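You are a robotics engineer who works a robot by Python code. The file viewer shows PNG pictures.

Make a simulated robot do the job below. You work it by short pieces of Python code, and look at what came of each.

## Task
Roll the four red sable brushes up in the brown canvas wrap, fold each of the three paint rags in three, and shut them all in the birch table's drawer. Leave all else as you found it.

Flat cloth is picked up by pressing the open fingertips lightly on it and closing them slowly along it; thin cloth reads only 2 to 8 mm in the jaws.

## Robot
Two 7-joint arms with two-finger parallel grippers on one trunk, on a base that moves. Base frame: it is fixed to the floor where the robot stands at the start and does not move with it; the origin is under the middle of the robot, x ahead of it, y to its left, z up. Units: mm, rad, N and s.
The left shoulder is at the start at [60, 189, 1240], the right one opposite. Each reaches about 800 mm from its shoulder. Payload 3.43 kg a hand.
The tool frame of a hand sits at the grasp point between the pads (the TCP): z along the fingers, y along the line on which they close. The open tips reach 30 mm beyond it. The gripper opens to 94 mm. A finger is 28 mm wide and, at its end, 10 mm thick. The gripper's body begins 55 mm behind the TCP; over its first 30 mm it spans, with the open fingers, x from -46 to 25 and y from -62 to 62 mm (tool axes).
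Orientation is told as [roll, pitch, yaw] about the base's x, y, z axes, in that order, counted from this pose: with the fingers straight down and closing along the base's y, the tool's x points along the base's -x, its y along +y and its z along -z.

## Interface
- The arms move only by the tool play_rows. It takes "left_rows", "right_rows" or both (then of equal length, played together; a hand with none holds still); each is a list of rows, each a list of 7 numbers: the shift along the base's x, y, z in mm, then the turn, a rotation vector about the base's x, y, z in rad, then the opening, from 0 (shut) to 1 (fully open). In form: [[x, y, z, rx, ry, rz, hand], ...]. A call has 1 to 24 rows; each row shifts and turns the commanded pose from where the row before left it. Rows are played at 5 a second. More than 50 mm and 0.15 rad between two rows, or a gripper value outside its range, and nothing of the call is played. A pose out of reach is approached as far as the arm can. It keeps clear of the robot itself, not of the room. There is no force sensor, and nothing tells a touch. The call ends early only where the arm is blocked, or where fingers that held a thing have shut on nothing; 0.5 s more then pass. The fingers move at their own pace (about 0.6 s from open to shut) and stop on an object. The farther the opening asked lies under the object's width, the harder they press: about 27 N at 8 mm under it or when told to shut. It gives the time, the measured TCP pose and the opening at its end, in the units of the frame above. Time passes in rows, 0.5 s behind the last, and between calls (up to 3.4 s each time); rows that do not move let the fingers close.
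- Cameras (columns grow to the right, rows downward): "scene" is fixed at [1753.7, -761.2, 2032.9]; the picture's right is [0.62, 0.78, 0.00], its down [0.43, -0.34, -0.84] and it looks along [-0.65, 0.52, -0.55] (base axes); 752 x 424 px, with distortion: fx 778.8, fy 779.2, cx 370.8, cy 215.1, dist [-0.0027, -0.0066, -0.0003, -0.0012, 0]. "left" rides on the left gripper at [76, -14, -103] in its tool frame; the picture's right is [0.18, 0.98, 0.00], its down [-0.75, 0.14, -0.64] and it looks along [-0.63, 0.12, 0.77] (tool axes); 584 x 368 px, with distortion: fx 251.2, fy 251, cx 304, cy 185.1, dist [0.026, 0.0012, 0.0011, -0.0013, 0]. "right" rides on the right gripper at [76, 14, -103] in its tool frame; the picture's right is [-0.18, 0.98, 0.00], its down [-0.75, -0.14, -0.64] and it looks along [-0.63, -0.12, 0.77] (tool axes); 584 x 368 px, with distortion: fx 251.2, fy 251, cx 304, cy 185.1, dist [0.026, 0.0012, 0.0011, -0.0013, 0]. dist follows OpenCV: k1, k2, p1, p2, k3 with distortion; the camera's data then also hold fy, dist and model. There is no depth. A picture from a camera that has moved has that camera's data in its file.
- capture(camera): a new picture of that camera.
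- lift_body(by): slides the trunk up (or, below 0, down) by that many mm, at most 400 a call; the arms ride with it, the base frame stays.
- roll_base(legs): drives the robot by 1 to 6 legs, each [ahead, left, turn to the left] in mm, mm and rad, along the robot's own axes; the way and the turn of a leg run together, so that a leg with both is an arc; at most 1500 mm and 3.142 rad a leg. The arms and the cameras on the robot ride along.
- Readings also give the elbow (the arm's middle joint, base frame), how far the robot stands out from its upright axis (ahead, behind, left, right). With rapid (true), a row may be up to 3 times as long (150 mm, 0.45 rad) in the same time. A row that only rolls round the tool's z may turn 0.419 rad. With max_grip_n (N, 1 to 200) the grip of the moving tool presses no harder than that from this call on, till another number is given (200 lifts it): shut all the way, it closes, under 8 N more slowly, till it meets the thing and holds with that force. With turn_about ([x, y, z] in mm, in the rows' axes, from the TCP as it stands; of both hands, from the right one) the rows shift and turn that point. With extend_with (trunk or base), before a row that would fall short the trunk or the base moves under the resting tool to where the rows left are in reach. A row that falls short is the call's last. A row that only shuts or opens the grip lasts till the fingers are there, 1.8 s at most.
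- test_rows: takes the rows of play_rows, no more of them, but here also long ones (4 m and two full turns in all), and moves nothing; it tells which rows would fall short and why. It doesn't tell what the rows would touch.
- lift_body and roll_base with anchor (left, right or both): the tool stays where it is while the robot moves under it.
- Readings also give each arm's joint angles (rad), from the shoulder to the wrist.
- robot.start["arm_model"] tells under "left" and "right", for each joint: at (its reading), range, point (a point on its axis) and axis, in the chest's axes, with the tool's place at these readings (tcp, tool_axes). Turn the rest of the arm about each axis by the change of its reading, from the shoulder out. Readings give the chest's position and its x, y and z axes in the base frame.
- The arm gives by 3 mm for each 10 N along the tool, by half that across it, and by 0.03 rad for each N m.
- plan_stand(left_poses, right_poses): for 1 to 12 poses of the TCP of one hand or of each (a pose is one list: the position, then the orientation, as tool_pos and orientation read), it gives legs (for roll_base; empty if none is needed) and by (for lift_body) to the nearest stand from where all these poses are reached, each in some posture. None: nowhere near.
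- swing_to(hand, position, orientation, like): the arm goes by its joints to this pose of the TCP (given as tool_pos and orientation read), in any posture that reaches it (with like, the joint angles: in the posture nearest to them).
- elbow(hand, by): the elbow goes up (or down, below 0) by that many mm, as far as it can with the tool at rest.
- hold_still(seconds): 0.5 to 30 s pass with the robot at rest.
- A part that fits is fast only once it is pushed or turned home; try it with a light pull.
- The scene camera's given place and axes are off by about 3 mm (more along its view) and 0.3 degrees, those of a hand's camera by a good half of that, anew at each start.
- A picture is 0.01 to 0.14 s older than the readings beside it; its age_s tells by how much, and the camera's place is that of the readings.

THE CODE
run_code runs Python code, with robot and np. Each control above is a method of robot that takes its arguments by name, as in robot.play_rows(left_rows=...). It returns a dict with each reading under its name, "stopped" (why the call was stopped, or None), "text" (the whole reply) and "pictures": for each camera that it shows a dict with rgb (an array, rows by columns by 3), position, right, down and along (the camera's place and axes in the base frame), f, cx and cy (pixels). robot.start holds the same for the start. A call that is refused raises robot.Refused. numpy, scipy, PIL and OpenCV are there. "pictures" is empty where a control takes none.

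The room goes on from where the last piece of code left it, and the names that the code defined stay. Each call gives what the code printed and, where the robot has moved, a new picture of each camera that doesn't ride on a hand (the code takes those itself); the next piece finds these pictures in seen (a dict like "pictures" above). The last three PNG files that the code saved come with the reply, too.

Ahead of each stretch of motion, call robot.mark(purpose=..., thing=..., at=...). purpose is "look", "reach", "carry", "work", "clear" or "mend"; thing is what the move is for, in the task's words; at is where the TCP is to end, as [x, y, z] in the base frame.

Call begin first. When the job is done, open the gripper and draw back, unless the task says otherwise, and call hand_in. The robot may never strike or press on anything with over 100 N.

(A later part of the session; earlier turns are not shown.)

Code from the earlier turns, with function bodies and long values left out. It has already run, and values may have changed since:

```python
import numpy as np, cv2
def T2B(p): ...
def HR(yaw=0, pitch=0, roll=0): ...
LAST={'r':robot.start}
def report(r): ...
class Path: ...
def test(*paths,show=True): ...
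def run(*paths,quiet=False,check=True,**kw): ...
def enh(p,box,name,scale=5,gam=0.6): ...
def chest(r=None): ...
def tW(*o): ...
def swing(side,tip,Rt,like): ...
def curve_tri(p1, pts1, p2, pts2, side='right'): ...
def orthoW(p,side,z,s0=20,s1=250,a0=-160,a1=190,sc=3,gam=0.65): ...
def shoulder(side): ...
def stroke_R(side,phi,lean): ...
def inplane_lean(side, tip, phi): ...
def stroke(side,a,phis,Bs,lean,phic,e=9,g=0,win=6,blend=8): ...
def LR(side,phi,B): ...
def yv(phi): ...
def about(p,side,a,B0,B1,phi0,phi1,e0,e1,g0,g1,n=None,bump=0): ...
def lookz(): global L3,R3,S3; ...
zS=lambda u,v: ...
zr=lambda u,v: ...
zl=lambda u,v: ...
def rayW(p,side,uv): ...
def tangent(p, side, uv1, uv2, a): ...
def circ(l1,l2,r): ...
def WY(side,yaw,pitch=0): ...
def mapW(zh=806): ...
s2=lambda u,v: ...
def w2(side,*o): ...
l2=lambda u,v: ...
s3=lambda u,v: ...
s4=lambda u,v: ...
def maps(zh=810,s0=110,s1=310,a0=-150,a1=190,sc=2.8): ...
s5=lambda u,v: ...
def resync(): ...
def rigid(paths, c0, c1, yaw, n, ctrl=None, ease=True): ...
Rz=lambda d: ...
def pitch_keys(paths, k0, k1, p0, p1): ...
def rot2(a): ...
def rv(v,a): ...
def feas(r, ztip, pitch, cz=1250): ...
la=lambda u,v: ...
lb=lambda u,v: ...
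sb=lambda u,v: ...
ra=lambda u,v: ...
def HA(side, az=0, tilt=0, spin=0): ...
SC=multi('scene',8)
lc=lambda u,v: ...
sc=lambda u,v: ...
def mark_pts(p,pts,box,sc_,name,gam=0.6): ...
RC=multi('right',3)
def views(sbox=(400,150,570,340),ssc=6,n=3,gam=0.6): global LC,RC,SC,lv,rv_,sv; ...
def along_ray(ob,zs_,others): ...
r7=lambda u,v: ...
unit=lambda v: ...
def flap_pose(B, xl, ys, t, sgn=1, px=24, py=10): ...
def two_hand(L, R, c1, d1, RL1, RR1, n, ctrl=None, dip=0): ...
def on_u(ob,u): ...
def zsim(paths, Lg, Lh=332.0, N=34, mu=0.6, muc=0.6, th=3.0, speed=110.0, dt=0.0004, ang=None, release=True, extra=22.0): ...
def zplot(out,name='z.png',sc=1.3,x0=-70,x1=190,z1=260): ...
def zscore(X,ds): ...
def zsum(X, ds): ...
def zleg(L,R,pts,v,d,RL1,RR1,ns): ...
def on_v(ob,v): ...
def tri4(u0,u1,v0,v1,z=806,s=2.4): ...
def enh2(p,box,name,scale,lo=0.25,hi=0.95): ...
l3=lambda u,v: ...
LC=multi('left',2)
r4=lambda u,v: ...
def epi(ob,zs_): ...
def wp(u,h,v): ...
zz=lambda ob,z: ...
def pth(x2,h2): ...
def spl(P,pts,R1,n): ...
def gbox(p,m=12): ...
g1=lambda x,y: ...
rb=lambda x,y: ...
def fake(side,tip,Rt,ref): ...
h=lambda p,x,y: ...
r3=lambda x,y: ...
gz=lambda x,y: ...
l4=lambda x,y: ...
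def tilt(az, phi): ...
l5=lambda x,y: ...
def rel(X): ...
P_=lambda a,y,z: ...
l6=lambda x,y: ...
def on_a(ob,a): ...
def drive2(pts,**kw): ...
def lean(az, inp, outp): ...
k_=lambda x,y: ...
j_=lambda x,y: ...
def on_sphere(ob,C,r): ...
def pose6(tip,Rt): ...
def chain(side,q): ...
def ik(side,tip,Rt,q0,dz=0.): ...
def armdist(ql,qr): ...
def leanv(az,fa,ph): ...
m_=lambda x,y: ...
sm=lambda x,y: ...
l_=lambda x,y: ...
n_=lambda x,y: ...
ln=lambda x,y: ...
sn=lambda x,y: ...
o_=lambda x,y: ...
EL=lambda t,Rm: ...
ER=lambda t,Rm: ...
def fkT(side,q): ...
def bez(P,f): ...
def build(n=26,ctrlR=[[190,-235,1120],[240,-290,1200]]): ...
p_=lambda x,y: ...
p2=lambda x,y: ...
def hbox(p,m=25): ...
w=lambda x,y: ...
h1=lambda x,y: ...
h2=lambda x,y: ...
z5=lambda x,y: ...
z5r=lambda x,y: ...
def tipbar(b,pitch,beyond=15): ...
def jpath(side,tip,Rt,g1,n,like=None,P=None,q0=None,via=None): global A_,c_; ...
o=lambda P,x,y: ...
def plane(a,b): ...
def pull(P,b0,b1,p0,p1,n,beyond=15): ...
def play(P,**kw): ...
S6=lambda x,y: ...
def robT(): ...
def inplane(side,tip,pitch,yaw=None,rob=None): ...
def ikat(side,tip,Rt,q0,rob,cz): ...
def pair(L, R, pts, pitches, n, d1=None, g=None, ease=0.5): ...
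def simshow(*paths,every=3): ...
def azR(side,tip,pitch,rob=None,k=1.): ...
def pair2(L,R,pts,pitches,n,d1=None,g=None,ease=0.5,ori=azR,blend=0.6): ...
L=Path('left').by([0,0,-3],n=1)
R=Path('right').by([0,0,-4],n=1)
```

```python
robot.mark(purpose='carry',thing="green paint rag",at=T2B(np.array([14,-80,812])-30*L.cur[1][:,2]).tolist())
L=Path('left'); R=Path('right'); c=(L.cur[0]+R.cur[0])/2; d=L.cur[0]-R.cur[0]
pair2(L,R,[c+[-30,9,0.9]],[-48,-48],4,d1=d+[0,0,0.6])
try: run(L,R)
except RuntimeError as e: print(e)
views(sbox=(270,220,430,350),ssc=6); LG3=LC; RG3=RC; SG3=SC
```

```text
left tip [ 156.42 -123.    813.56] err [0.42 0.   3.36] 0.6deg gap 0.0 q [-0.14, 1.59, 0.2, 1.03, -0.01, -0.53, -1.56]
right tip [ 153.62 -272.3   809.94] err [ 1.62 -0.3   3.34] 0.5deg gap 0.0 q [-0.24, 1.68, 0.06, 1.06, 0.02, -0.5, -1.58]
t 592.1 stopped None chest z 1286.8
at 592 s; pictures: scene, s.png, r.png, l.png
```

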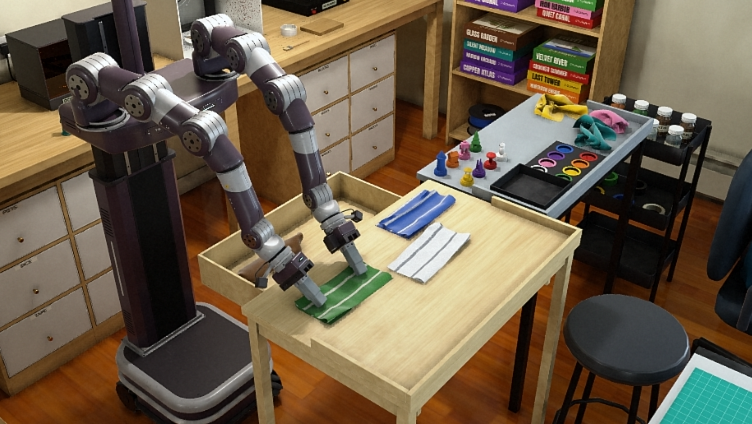

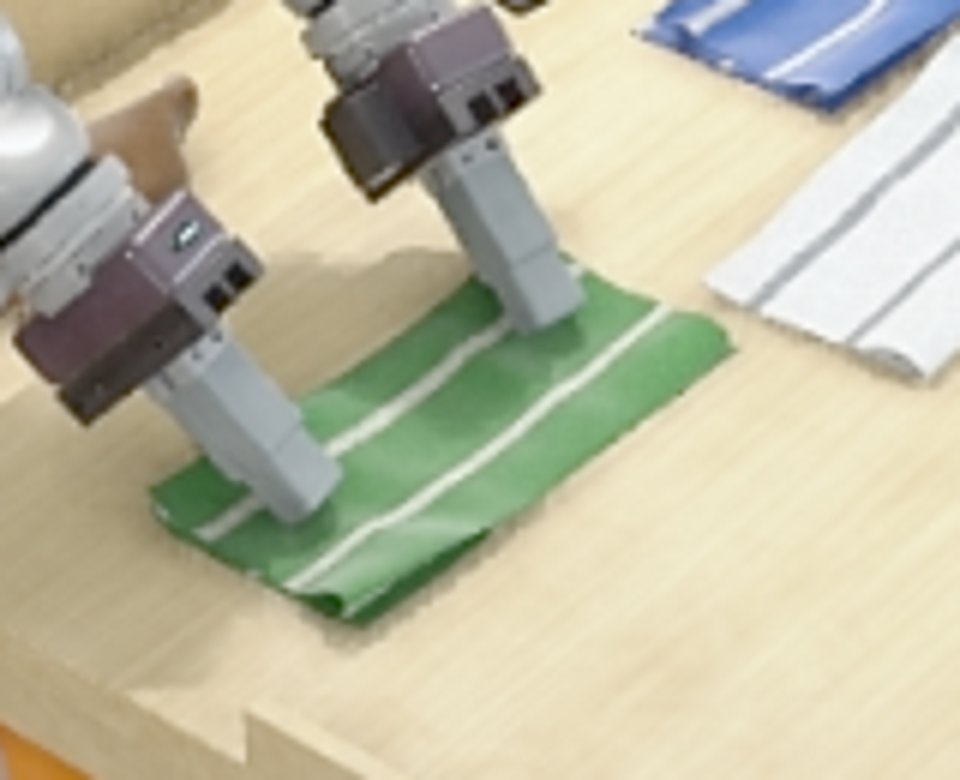

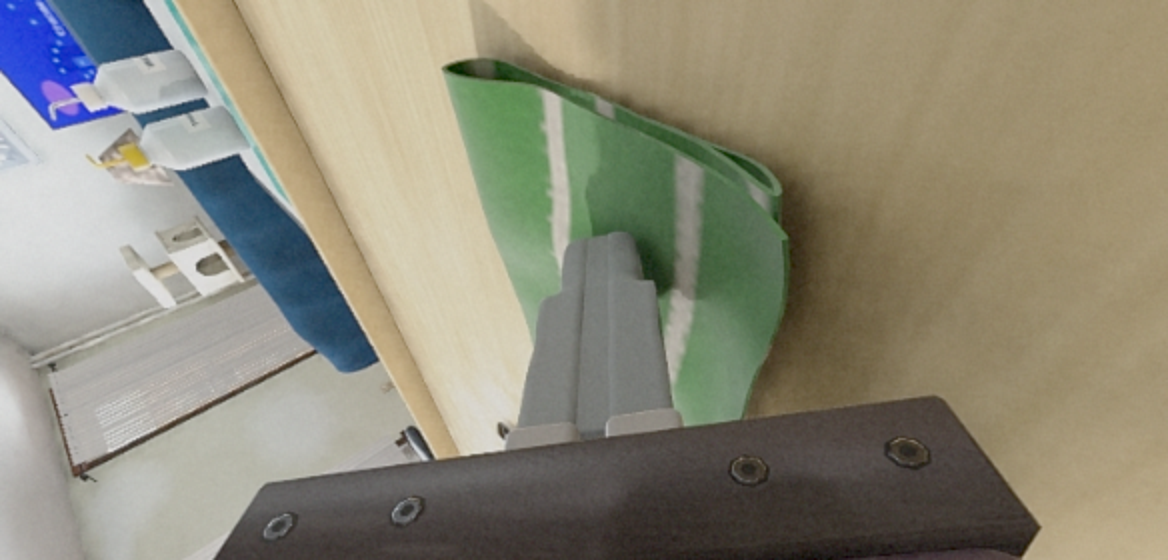

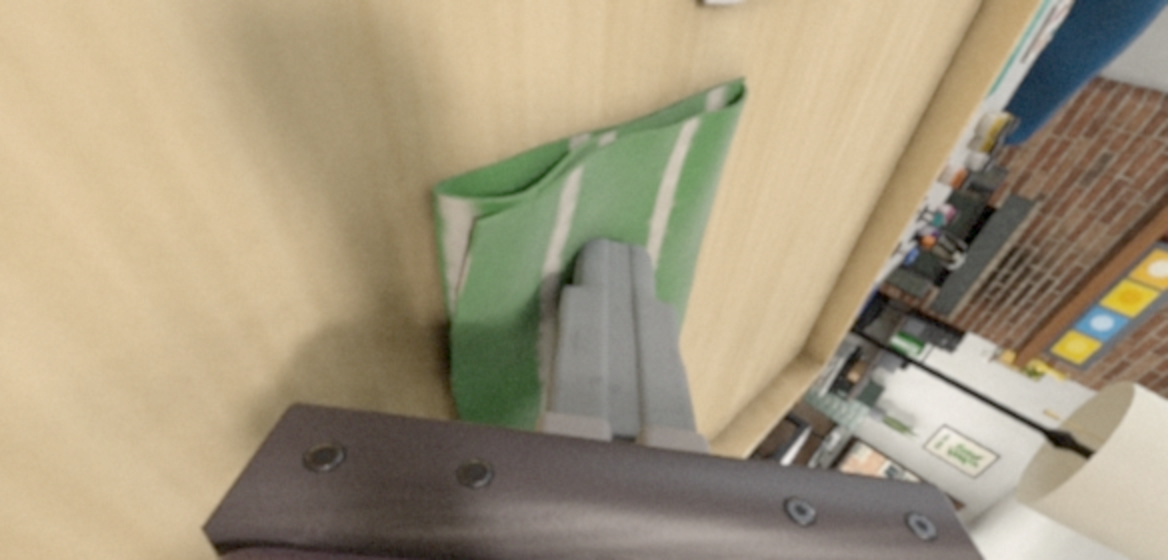

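```python
L=Path('left').by([-141,45,0],n=9); R=Path('right').by([-141,45,0],n=9)
try: run(L,R)
except RuntimeError as e: print(e)
views(sbox=(240,190,400,320),ssc=6); LG4=LC; RG4=RC; SG4=SC
```

```text
left tip [ 13.7  -77.75 812.14] err [-1.3   0.25  1.94] 0.4deg gap 0.0 q [-0.05, 1.35, 0.52, 1.46, -0.08, -1.03, -1.59]
right tip [  11.72 -226.58  810.46] err [0.72 0.42 3.86] 0.6deg gap 0.0 q [-0.48, 1.46, 0.32, 1.46, 0.23, -0.94, -1.54]
t 594.3 stopped None chest z 1286.8
at 595 s; pictures: scene, s.png, r.png, l.png
```

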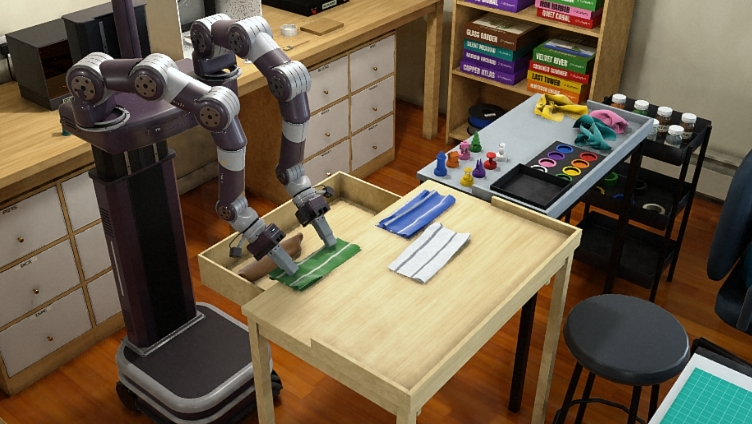

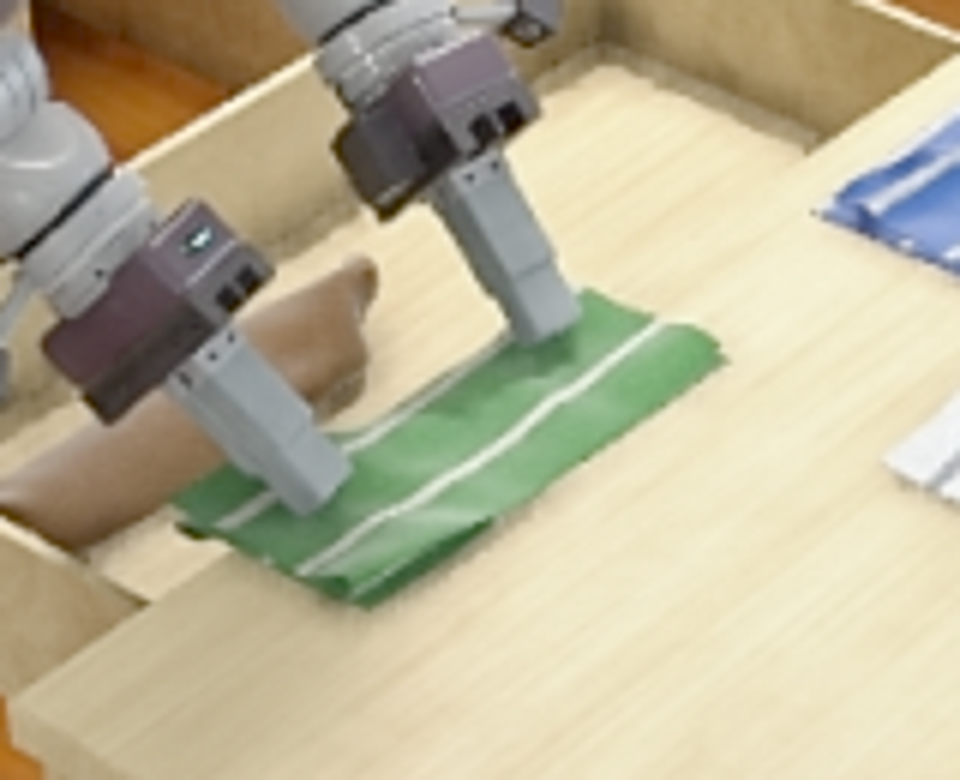

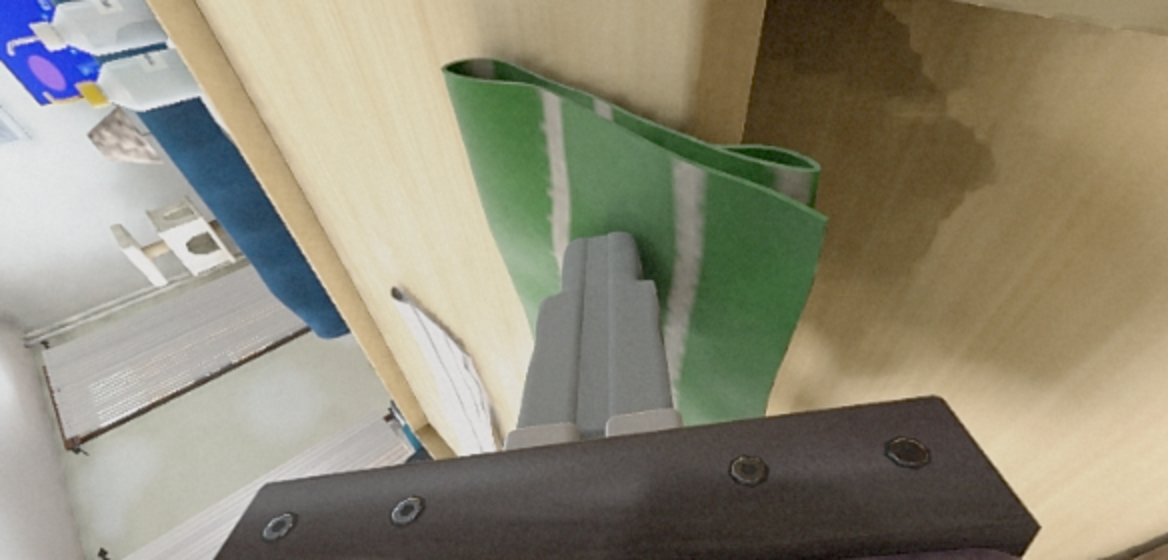

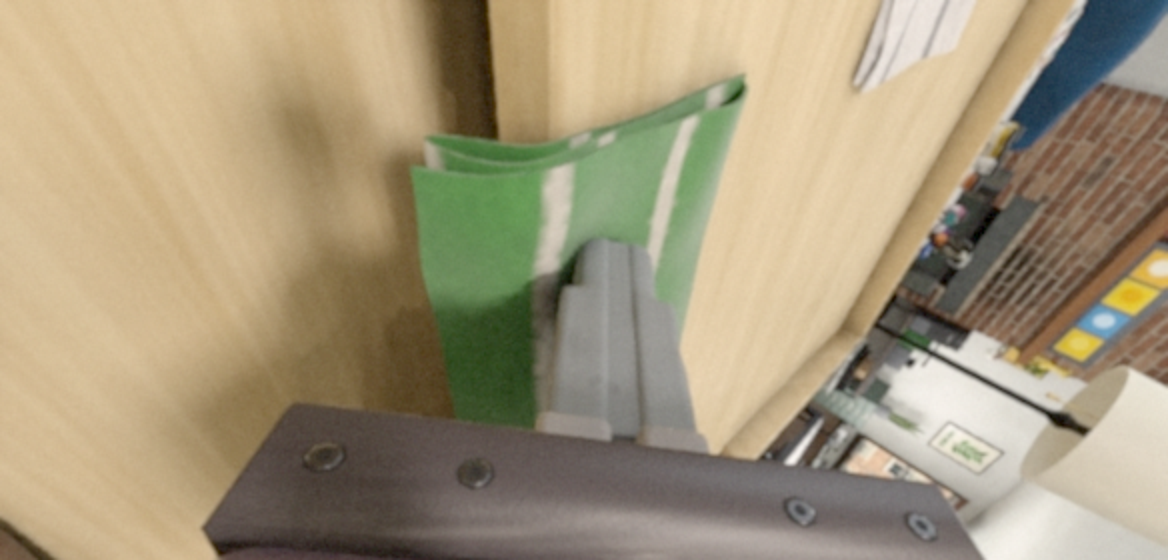

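```python
for v in (-33,-36): print('L',[on_v(lv(*p),v).round(0) for p in [(427,137),(412,168),(500,147),(550,145),(745,77)]])
for v in (-268,-271): print('R',[on_v(rv_(*p),v).round(0) for p in [(820,166),(827,218),(745,147),(697,140),(443,68)]])
print('table edge L',zz(lv(550,5),803),zz(lv(550,135),803),'R',zz(rv_(712,5),801),zz(rv_(697,130),801))
for u in (-25,-30,-35): print(u,'L edge',[on_u(lv(*p),u).round(0) for p in [(423,275),(455,410)]],'R edge',[on_u(rv_(*p),u).round(0) for p in [(803,290),(775,370),(767,410)]])
```

```text
L [array([-24., -33., 789.]), array([-34., -33., 800.]), array([-15., -33., 802.]), array([ -5., -33., 807.]), array([ 78., -33., 805.])]
L [array([-20., -36., 783.]), array([-31., -36., 794.]), array([-10., -36., 796.]), array([ -0., -36., 802.]), array([ 89., -36., 800.])]
R [array([ -31., -268.,  785.]), array([ -43., -268.,  801.]), array([ -14., -268.,  790.]), array([  -5., -268.,  795.]), array([  76., -268.,  814.])]
R [array([ -33., -271.,  791.]), array([ -45., -271.,  806.]), array([ -18., -271.,  795.]), array([  -8., -271.,  800.]), array([  68., -271.,  818.])]
table edge L [ -1.  -9. 803.] [ -2. -33. 803.] R [  -9. -296.  801.] [  -9. -274.  801.]
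-25 L edge [array([-25., -75., 776.]), array([ -25., -134.,  778.])] R edge [array([ -25., -211.,  755.]), array([ -25., -168.,  754.]), array([ -25., -133.,  747.])]
-30 L edge [array([-30., -68., 786.]), array([ -30., -121.,  788.])] R edge [array([ -30., -222.,  768.]), array([ -30., -183.,  767.]), array([ -30., -152.,  760.])]
-35 L edge [array([-35., -60., 796.]), array([ -35., -108.,  798.])] R edge [array([ -35., -233.,  781.]), array([ -35., -198.,  780.]), array([ -35., -170.,  774.])]
at 595 s; pictures: none, as the robot has not moved
```

```python
def FR(side,pitch): return Rz(-5 if side=='left' else 6)@HR(-90 if side=='left' else 90,pitch)
EDGE={'left':-1.,'right':-9.}; TOP={'left':803.,'right':801.}
def to_pre(P,v,n=9):
    e,t=EDGE[P.side],TOP[P.side]; p0=P.cur[0]; n0=len(P.k)
    spl(P,[p0+[-10,0,20],[e-38,v,t+44],[e-66,v,t+24],[e-62,v,t+1]],FR(P.side,-78),n)
    for i in range(n0,len(P.k)):
        f=(i-n0+1)/n; P.k[i]=(P.k[i][0],P.k[i][1],float(np.interp(f,[0,0.25,0.8,1],[0,4,68,72])))
    return P
L=to_pre(Path('left'),-78); R=to_pre(Path('right'),-226)
for k in L.k: print(k[0].round(0),round(k[2]),'low tip',(k[0]-np.sign(k[1][2,1])*k[1][:,1]*(k[2]/2+10)).round(0))
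simshow(L,R,every=4)
robot.mark(purpose='reach',thing="green paint rag",at=T2B(np.array([-10,-78,800])-30*L.cur[1][:,2]).tolist())
if test(L,R):
    try: run(L,R)
    except RuntimeError as e: print(e)
    views(sbox=(200,170,400,320),ssc=5); LG5=LC; RG5=RC; SG5=SC
```

```text
[ 10. -78. 823.] 2 low tip [  3. -77. 815.]
[  1. -78. 835.] 4 low tip [ -6. -77. 825.]
[-11. -78. 843.] 14 low tip [-20. -77. 829.]
[-25. -78. 847.] 27 low tip [-37. -77. 827.]
[-40. -78. 847.] 40 low tip [-53. -76. 820.]
[-54. -78. 841.] 52 low tip [-68. -76. 807.]
[-65. -78. 831.] 65 low tip [-78. -77. 791.]
[-69. -78. 818.] 70 low tip [-80. -77. 775.]
[-63. -78. 804.] 72 low tip [-73. -77. 759.]
left
[[-0.06  1.34  0.55  1.48 -0.07 -1.12 -1.59  0.  ]
 [-0.09  1.39  0.7   1.5  -0.02 -1.58 -1.59  0.  ]
 [-0.13  1.77  0.67  1.14  0.04 -1.8  -1.55  0.  ]]
right
[[-0.51  1.44  0.34  1.49  0.27 -1.02 -1.53  0.  ]
 [-0.7   1.48  0.46  1.53  0.5  -1.41 -1.41  0.  ]
 [-0.87  1.84  0.4   1.18  0.74 -1.56 -1.38  0.  ]]
armdist 150.0
right hand would fall short: row 9 (row 9: the arm would meet the robot's body; short by 18.0 mm and 0.052 rad; the last pose is in reach with the trunk moved by -50.0 mm; with extend_with the robot looks for a place from which the rows are in reach)
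at 595 s; pictures: scene
```

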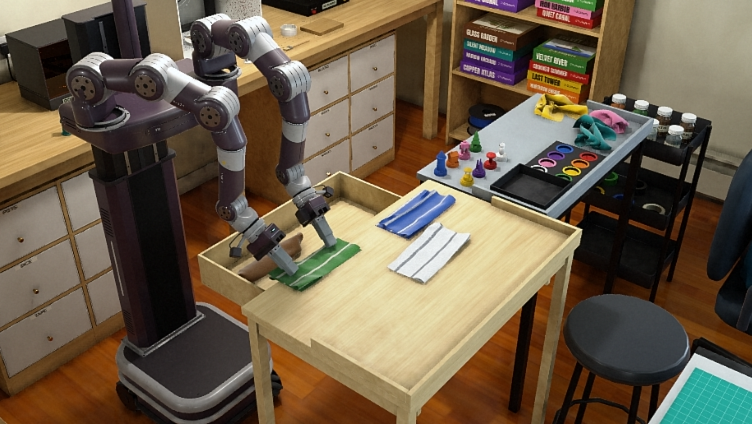

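```python
def to_pre2(P,v,dz,n=8):
    e,t=EDGE[P.side],TOP[P.side]; p0=P.cur[0]; n0=len(P.k)
    spl(P,[p0+[-10,0,20],[e-32,v,t+48],[e-62,v,t+1+dz]],FR(P.side,-76),n)
    for i in range(n0,len(P.k)):
        f=(i-n0+1)/n; P.k[i]=(P.k[i][0],P.k[i][1],float(np.interp(f,[0,0.25,0.9,1],[0,4,68,72])))
    return P
L=to_pre2(Path('left'),-78,60); R=to_pre2(Path('right'),-226,60)
simshow(L,R,every=4)
if test(L,R):
    try:
        run(L,R)
        r=robot.lift_body(by=-60); LAST['r']=r; resync(); report(r); c_,A_=chest()
    except RuntimeError as e: print(e)
    views(sbox=(200,170,400,320),ssc=5); LG5=LC; RG5=RC; SG5=SC
```

```text
left
[[-0.08  1.36  0.65  1.49 -0.04 -1.45 -1.59  0.  ]
 [-0.13  1.49  0.77  1.41  0.04 -1.86 -1.55  0.  ]]
right
[[-0.63  1.46  0.42  1.52  0.42 -1.32 -1.46  0.  ]
 [-0.86  1.57  0.49  1.46  0.73 -1.6  -1.32  0.  ]]
armdist 141.0
every row is in reach
left tip [-65.44 -77.46 864.39] err [-2.44  0.54  0.39] 0.1deg gap 72.2 q [-0.14, 1.49, 0.79, 1.41, 0.05, -1.87, -1.54]
right tip [ -70.87 -225.56  862.93] err [0.13 0.44 0.93] 0.0deg gap 72.2 q [-0.86, 1.55, 0.5, 1.46, 0.73, -1.6, -1.32]
t 597.6 stopped None chest z 1286.8
left tip [-65.13 -77.93 805.49] err [0. 0. 1.] 0.1deg gap 72.2 q [-0.14, 1.5, 0.75, 1.44, 0.06, -1.88, -1.54]
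right tip [ -71.63 -226.22  803.03] err [0. 0. 1.] 0.0deg gap 72.2 q [-0.86, 1.58, 0.45, 1.5, 0.73, -1.61, -1.31]
t 598.9 stopped None chest z 1227.1
at 599 s; pictures: scene, s.png, r.png, l.png
```

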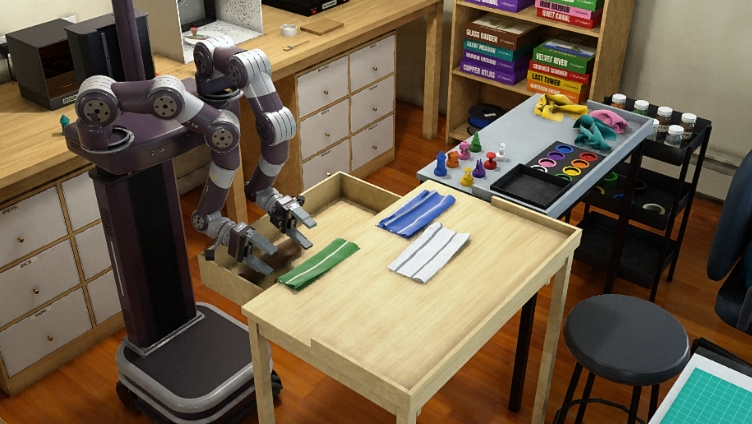

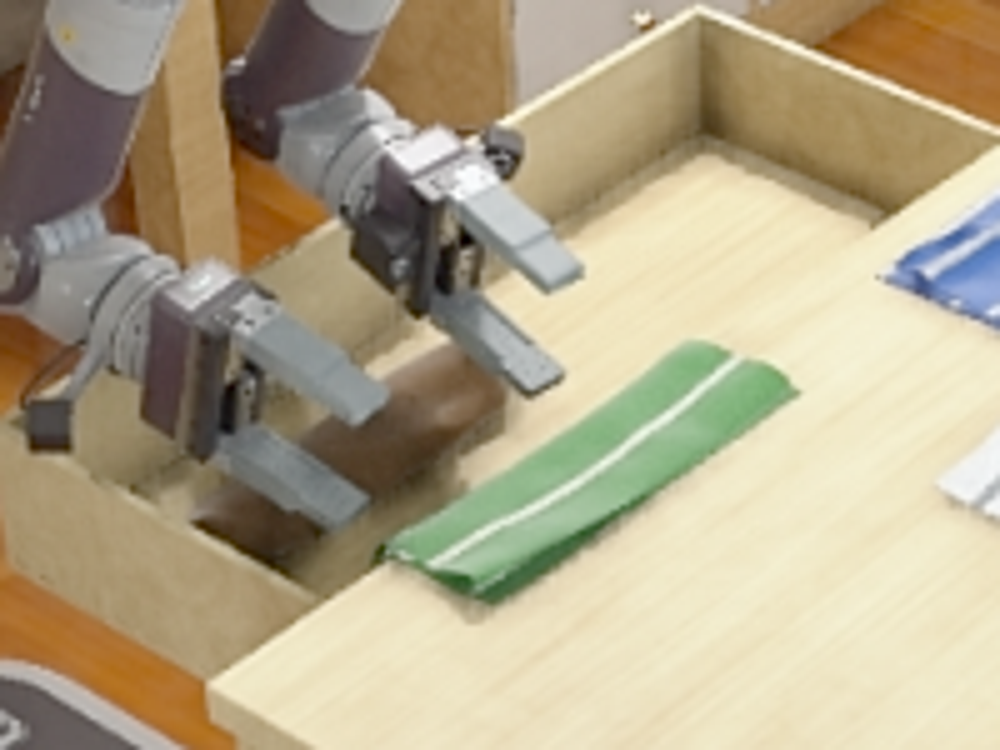

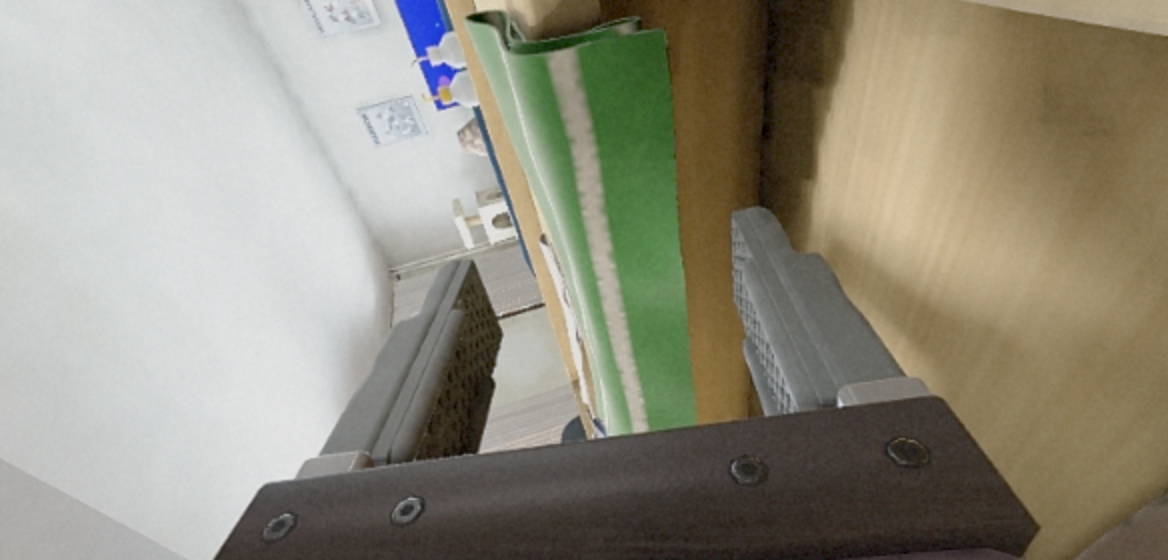

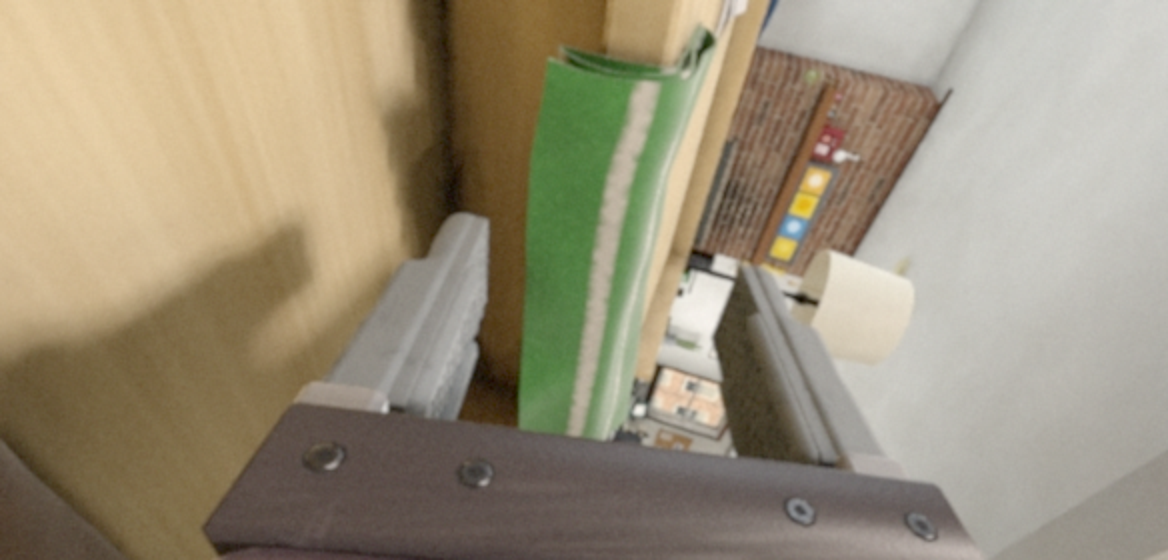

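```python
for v in (-32,-35,-38): print('L',v,[on_v(lv(*p),v).round(0)[[0,2]] for p in [(549,60),(562,46),(608,50),(665,62),(680,65),(713,37)]])
for v in (-267,-270,-273): print('R',v,[on_v(rv_(*p),v).round(0)[[0,2]] for p in [(665,30),(641,20),(600,25),(533,38),(515,50),(468,17)]])
for u in (-12,-18,-24): print(u,'L edge',[on_u(lv(*p),u).round(0)[1:] for p in [(533,140),(526,230),(522,330),(519,420)]],'R edge',[on_u(rv_(*p),u).round(0)[1:] for p in [(674,130),(680,230),(689,330),(696,415)]])
print('table face L',on_u(lv(608,5),-1).round(0),on_u(lv(672,5),-1).round(0),'R',on_u(rv_(600,5),-9).round(0),on_u(rv_(532,5),-9).round(0))
enh(RC,(220,0,370,130),'r.png',7,gam=0.6); enh(LC,(240,0,390,130),'l.png',7,gam=0.6)
```

```text
L -32 [array([-31., 771.]), array([-14., 769.]), array([ -4., 781.]), array([ -0., 800.]), array([  1., 805.]), array([ 57., 810.])]
L -35 [array([-20., 767.]), array([ -1., 765.]), array([  9., 778.]), array([ 13., 798.]), array([ 14., 804.]), array([ 75., 809.])]
L -38 [array([ -9., 763.]), array([ 12., 761.]), array([ 23., 775.]), array([ 27., 797.]), array([ 28., 802.]), array([ 92., 808.])]
R -267 [array([  1., 755.]), array([ 23., 757.]), array([ 31., 771.]), array([ 38., 797.]), array([ 26., 805.]), array([111., 818.])]
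R -270 [array([-12., 759.]), array([  9., 761.]), array([ 16., 774.]), array([ 23., 798.]), array([ 12., 806.]), array([ 91., 818.])]
R -273 [array([-24., 763.]), array([ -6., 765.]), array([  2., 777.]), array([  8., 800.]), array([ -2., 807.]), array([ 72., 818.])]
-12 L edge [array([-63., 761.]), array([-100.,  760.]), array([-154.,  760.]), array([-222.,  761.])] R edge [array([-238.,  758.]), array([-197.,  758.]), array([-138.,  757.]), array([-67., 756.])]
-18 L edge [array([-61., 763.]), array([-96., 762.]), array([-148.,  762.]), array([-215.,  764.])] R edge [array([-241.,  760.]), array([-200.,  760.]), array([-144.,  759.]), array([-75., 758.])]
-24 L edge [array([-58., 765.]), array([-92., 764.]), array([-143.,  764.]), array([-207.,  766.])] R edge [array([-243.,  762.]), array([-204.,  762.]), array([-149.,  761.]), array([-83., 760.])]
table face L [ -1. -21. 779.] [ -1. -17. 799.] R [  -9. -280.  779.] [  -9. -284.  800.]
at 599 s; pictures: r.png, l.png
```

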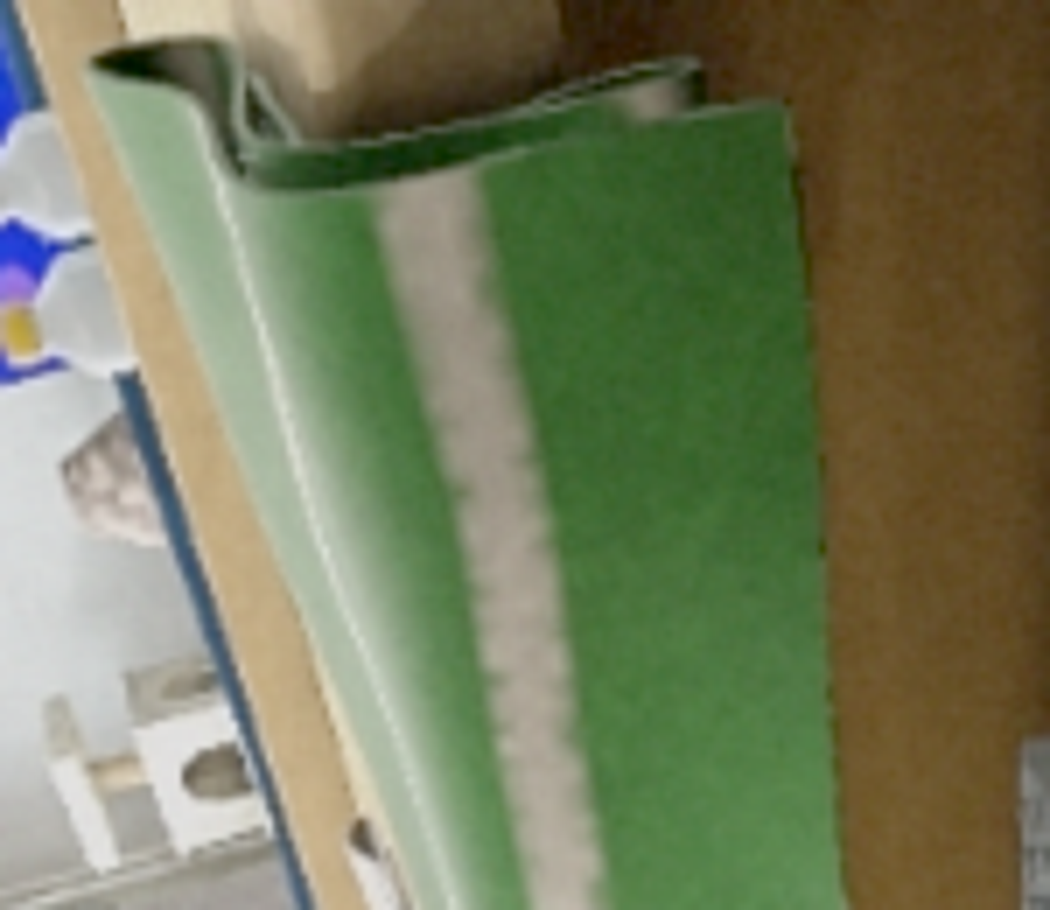

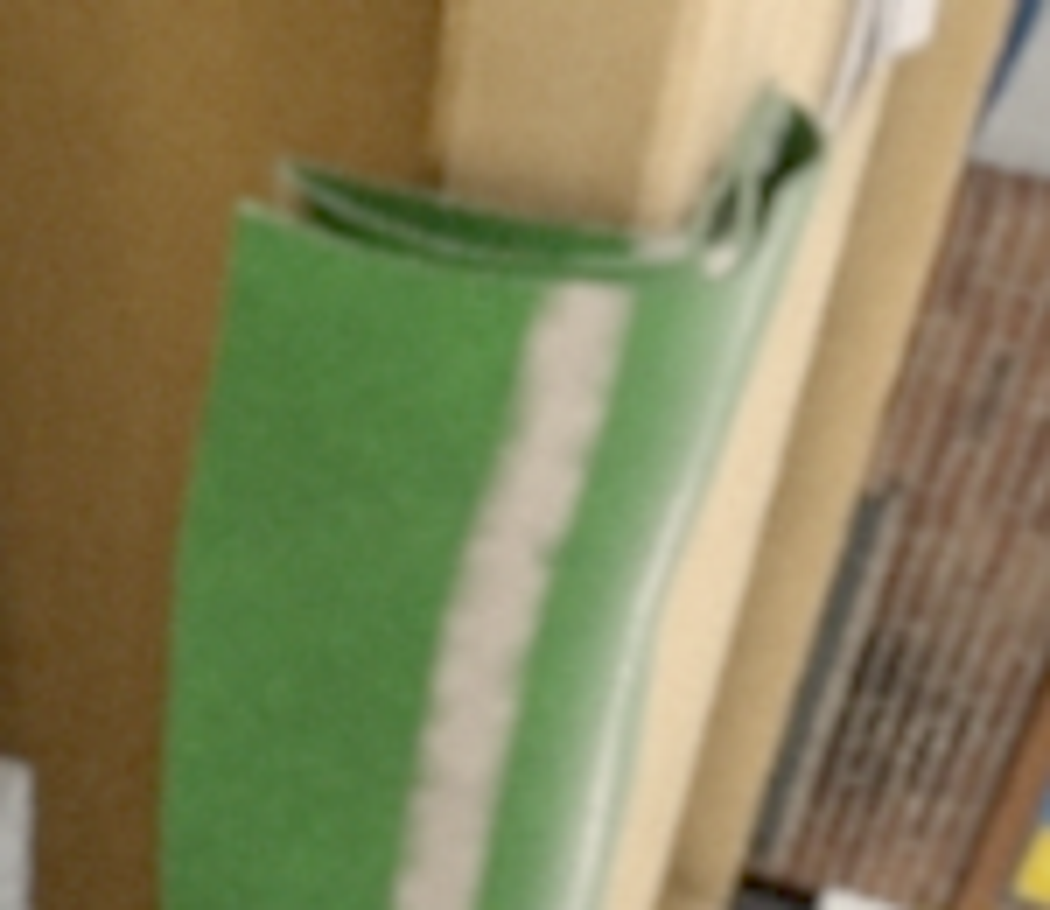

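```python
def lowtip(side,du,dz,v,g,pitch=-76):
    R_=FR(side,pitch); up=R_[:,1]*np.sign(R_[2,1]); return np.array([EDGE[side]+du,v,TOP[side]+dz-1])+up*g/2,R_
def scoop(P,v,pts,g=80,pitch=-76):
    for du,dz,n in pts:
        t,R_=lowtip(P.side,du,dz,v,g,pitch); P.to(t,R_,g=g,n=n,ease=False)
    return P
pts=[(-42,-50,2),(12,-51,3),(11,-42,1),(4,-35,1),(-4,-29,1),(-7,-22,1)]
L=scoop(Path('left'),-78,pts); R=scoop(Path('right'),-226,pts)
if test(L,R):
    try: run(L,R)
    except RuntimeError as e: print(e)
    views(sbox=(230,190,400,320),ssc=6); LG6=LC; RG6=RC; SG6=SC
```

```text
every row is in reach
left tip [  2.08 -78.55 819.03] err [0.44 0.29 0.22] 0.1deg gap 80.2 q [-0.1, 1.42, 0.67, 1.41, 0.01, -1.69, -1.57]
right tip [  -6.12 -224.32  817.64] err [0.25 0.67 0.83] 0.2deg gap 80.2 q [-0.68, 1.52, 0.4, 1.46, 0.56, -1.53, -1.44]
t 601.1 stopped None chest z 1227.1
at 601 s; pictures: scene, s.png, r.png, l.png
```

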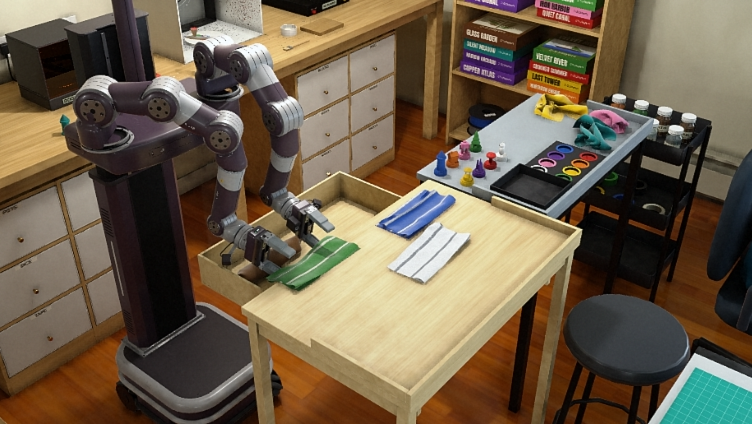

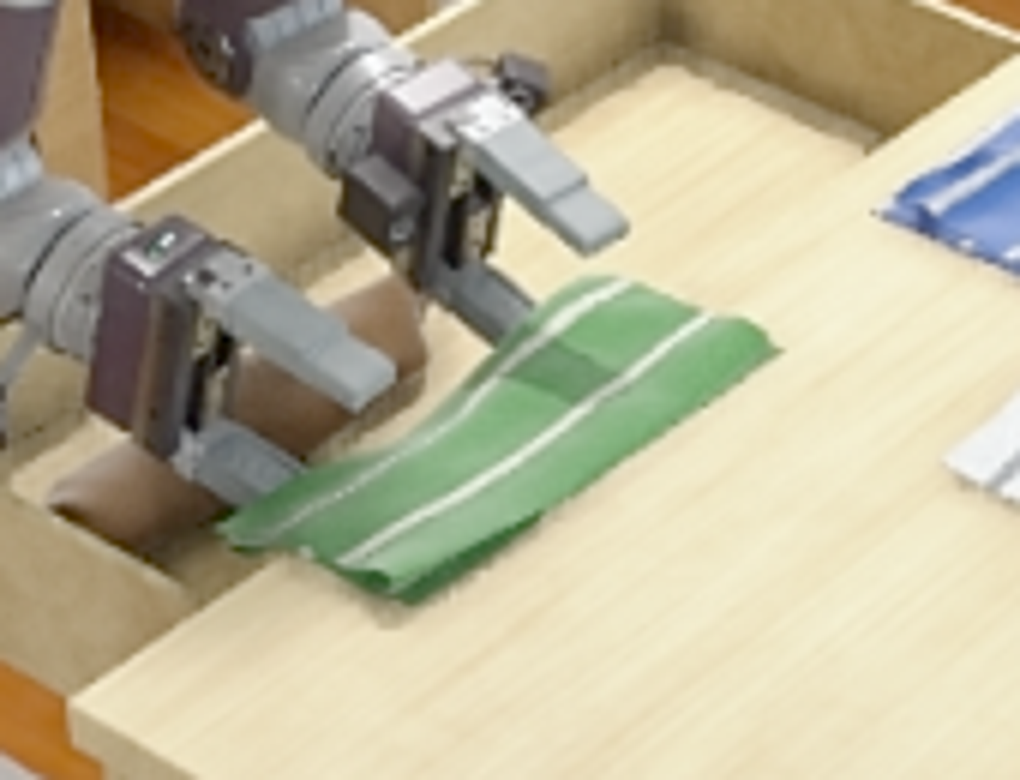

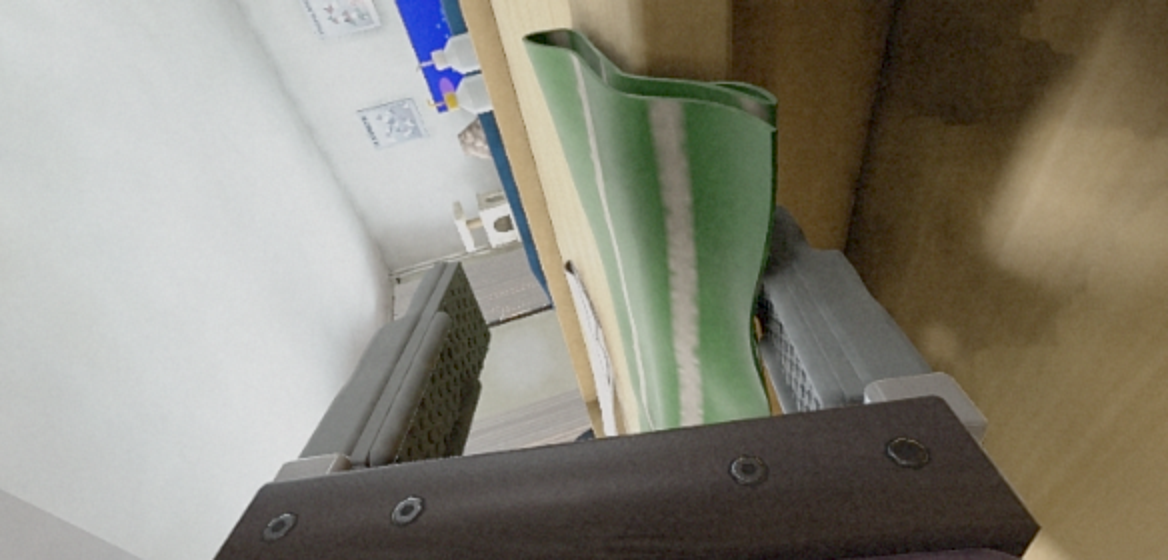

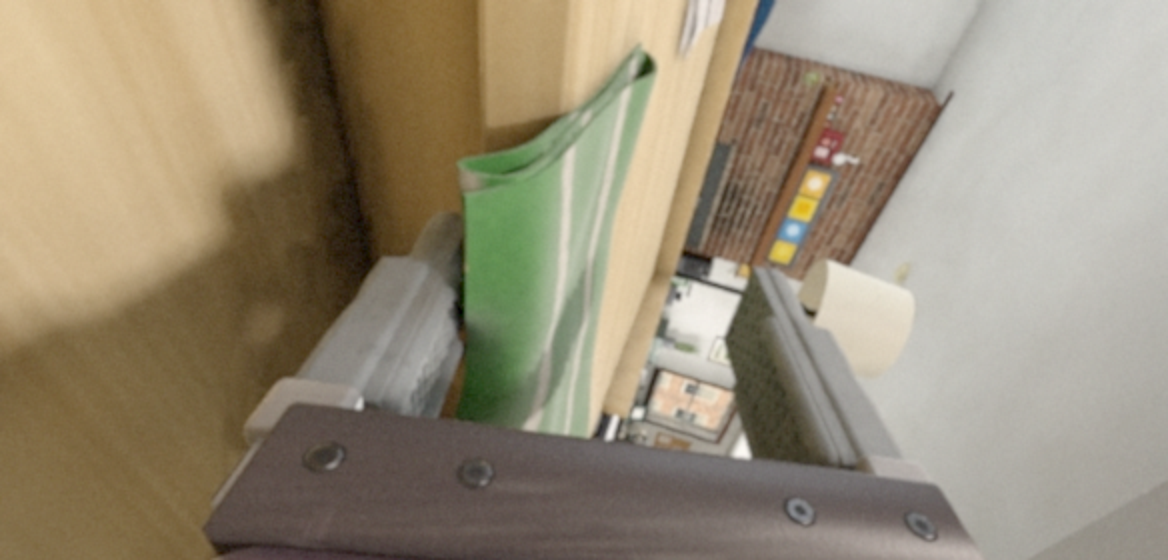

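```python
def close_on(P,v,sched,pitch=-76):
    for du,dz,g in sched:
        t,R_=lowtip(P.side,du,dz,v,max(g,6),pitch); P.to(t,R_,g=g,n=1,ease=False)
    return P
sched=[(-8,-17,66),(-9,-12,52),(-9,-8,38),(-9,-4,24),(-9,-2,10),(-9,-2,0)]
L=close_on(Path('left'),-78,sched).wait(2); R=close_on(Path('right'),-226,sched).wait(2)
try: run(L,R,max_grip_n=18)
except RuntimeError as e: print(e)
views(sbox=(230,190,400,320),ssc=6); LG7=LC; RG7=RC; SG7=SC
```

```text
left tip [ -9.45 -77.9  803.4 ] err [-0.17  0.16  0.49] 0.1deg gap 20.9 q [-0.1, 1.48, 0.68, 1.37, 0.01, -1.71, -1.57]
right tip [ -16.69 -225.43  802.04] err [0.59 0.49 1.13] 0.2deg gap 20.9 q [-0.7, 1.58, 0.4, 1.42, 0.58, -1.54, -1.43]
t 603.2 stopped None chest z 1227.1
at 604 s; pictures: scene, s.png, r.png, l.png
```

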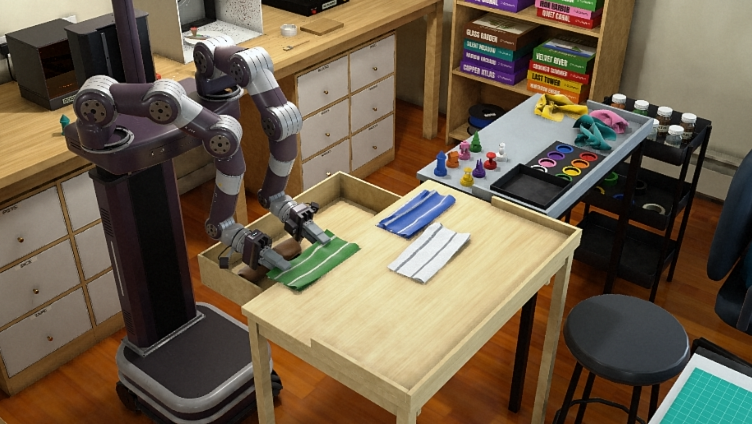

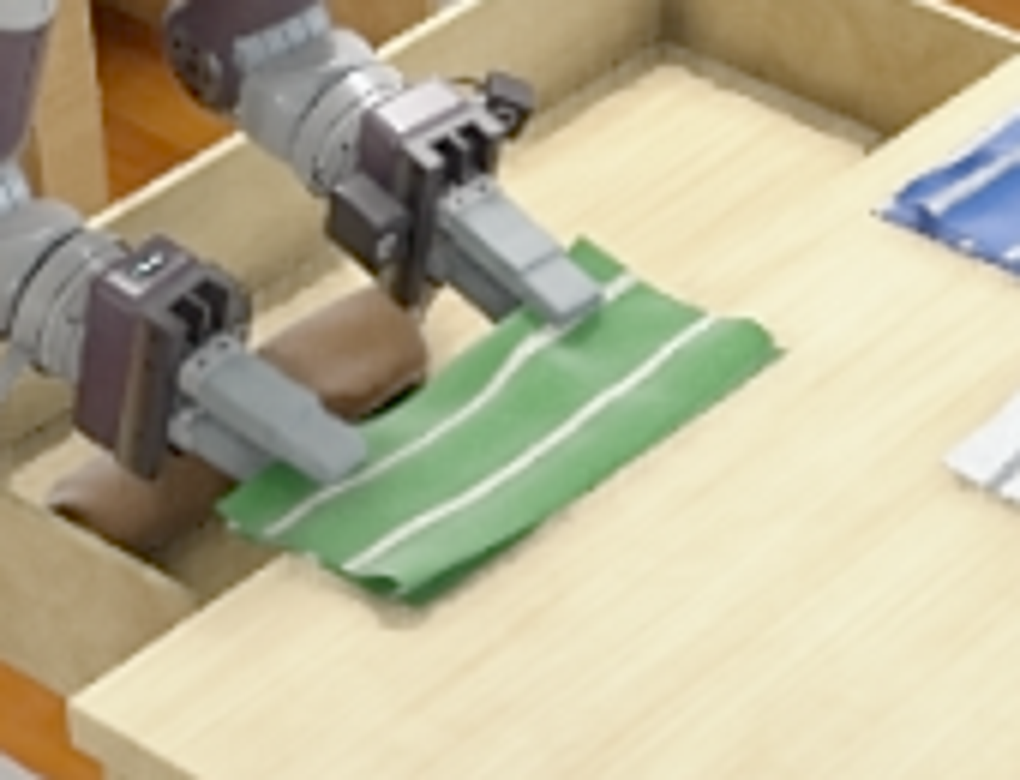

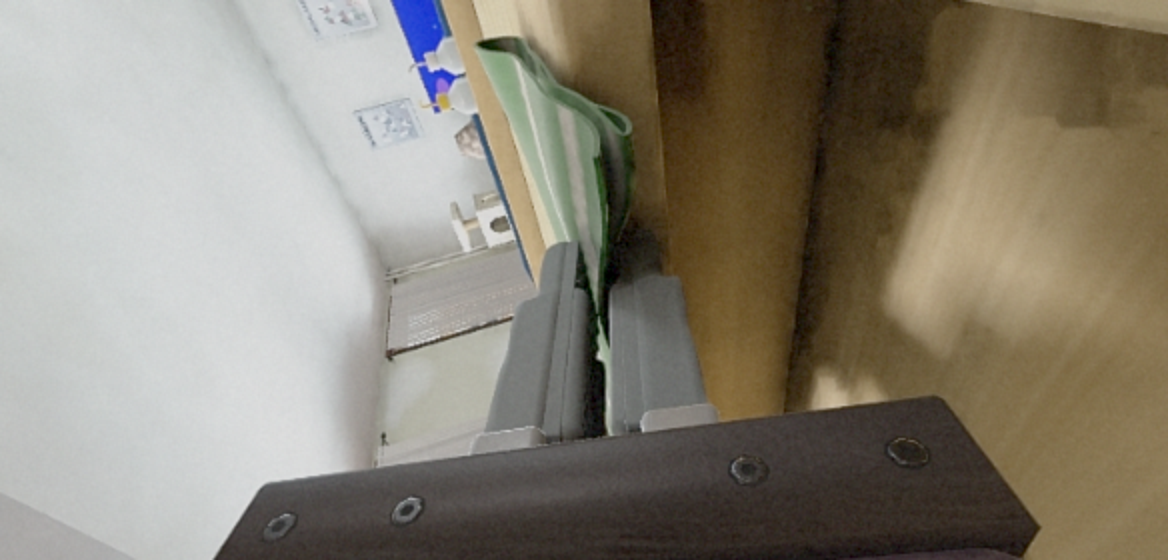

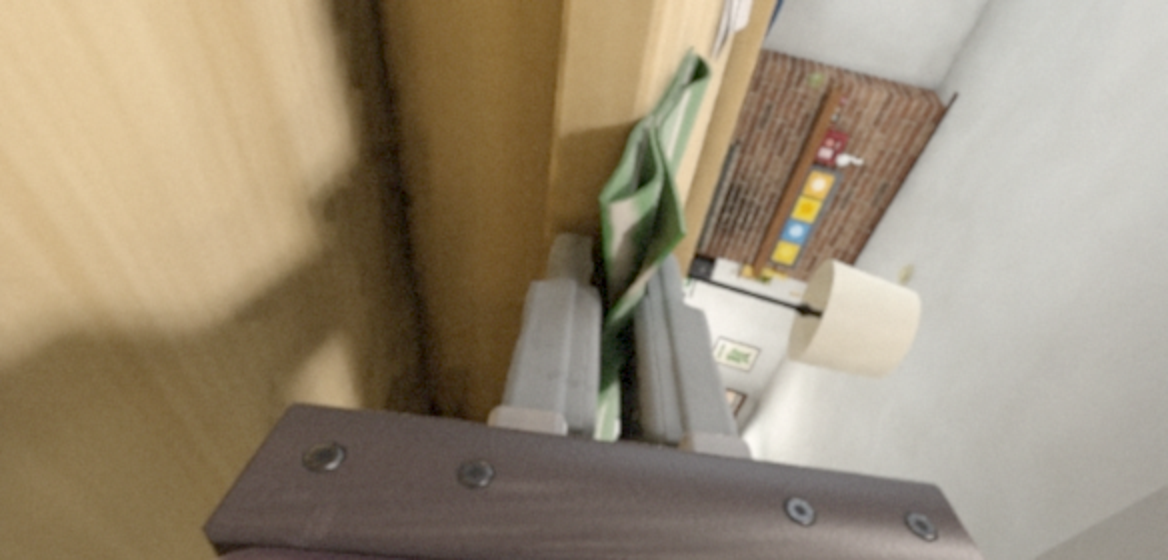

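```python
L=Path('left').grip(0,1); R=Path('right').grip(0,1)
try: run(L,R)
except RuntimeError as e: print(e)
FRo=lambda side,t,p: FR(side,p)
robot.mark(purpose='carry',thing="green paint rag",at=T2B(np.array([-111,-78,720])).tolist())
if min(LAST['r']['left_finger_gap'],LAST['r']['right_finger_gap'])>1.5:
    L=Path('left'); R=Path('right'); c=(L.cur[0]+R.cur[0])/2; d=L.cur[0]-R.cur[0]
    pair2(L,R,[c+[-8,0,40],c+[-24,0,68],c+[-40,0,52],c+[-28,0,-8]],[-76,-62,-50,-45,-48],14,d1=d+[0,-2,0],ori=FRo)
    try: run(L,R)
    except RuntimeError as e: print(e)
    views(sbox=(230,190,400,320),ssc=6); LG8=LC; RG8=RC; SG8=SC
    enh(RC,(0,0,584,368),'r.png',2,gam=0.5); enh(LC,(0,0,584,368),'l.png',2,gam=0.5)
```

```text
left tip [ -9.33 -78.13 803.38] err [-0.05 -0.06  0.47] 0.3deg gap 13.0 q [-0.1, 1.48, 0.68, 1.37, 0.01, -1.7, -1.56]
right tip [ -17.09 -224.86  802.5 ] err [0.19 1.06 1.59] 0.1deg gap 6.0 q [-0.7, 1.58, 0.4, 1.42, 0.58, -1.54, -1.42]
t 604.0 stopped None chest z 1227.1
left tip [-36.79 -78.79 795.16] err [0.49 0.27 0.25] 0.2deg gap 12.5 q [-0.12, 1.16, 0.65, 1.68, 0.02, -1.19, -1.56]
right tip [ -45.22 -224.6   793.8 ] err [0.06 0.32 0.89] 0.4deg gap 6.0 q [-0.66, 1.27, 0.4, 1.7, 0.48, -1.03, -1.44]
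t 607.1 stopped None chest z 1227.0
at 608 s; pictures: scene, s.png, r.png, l.png
```

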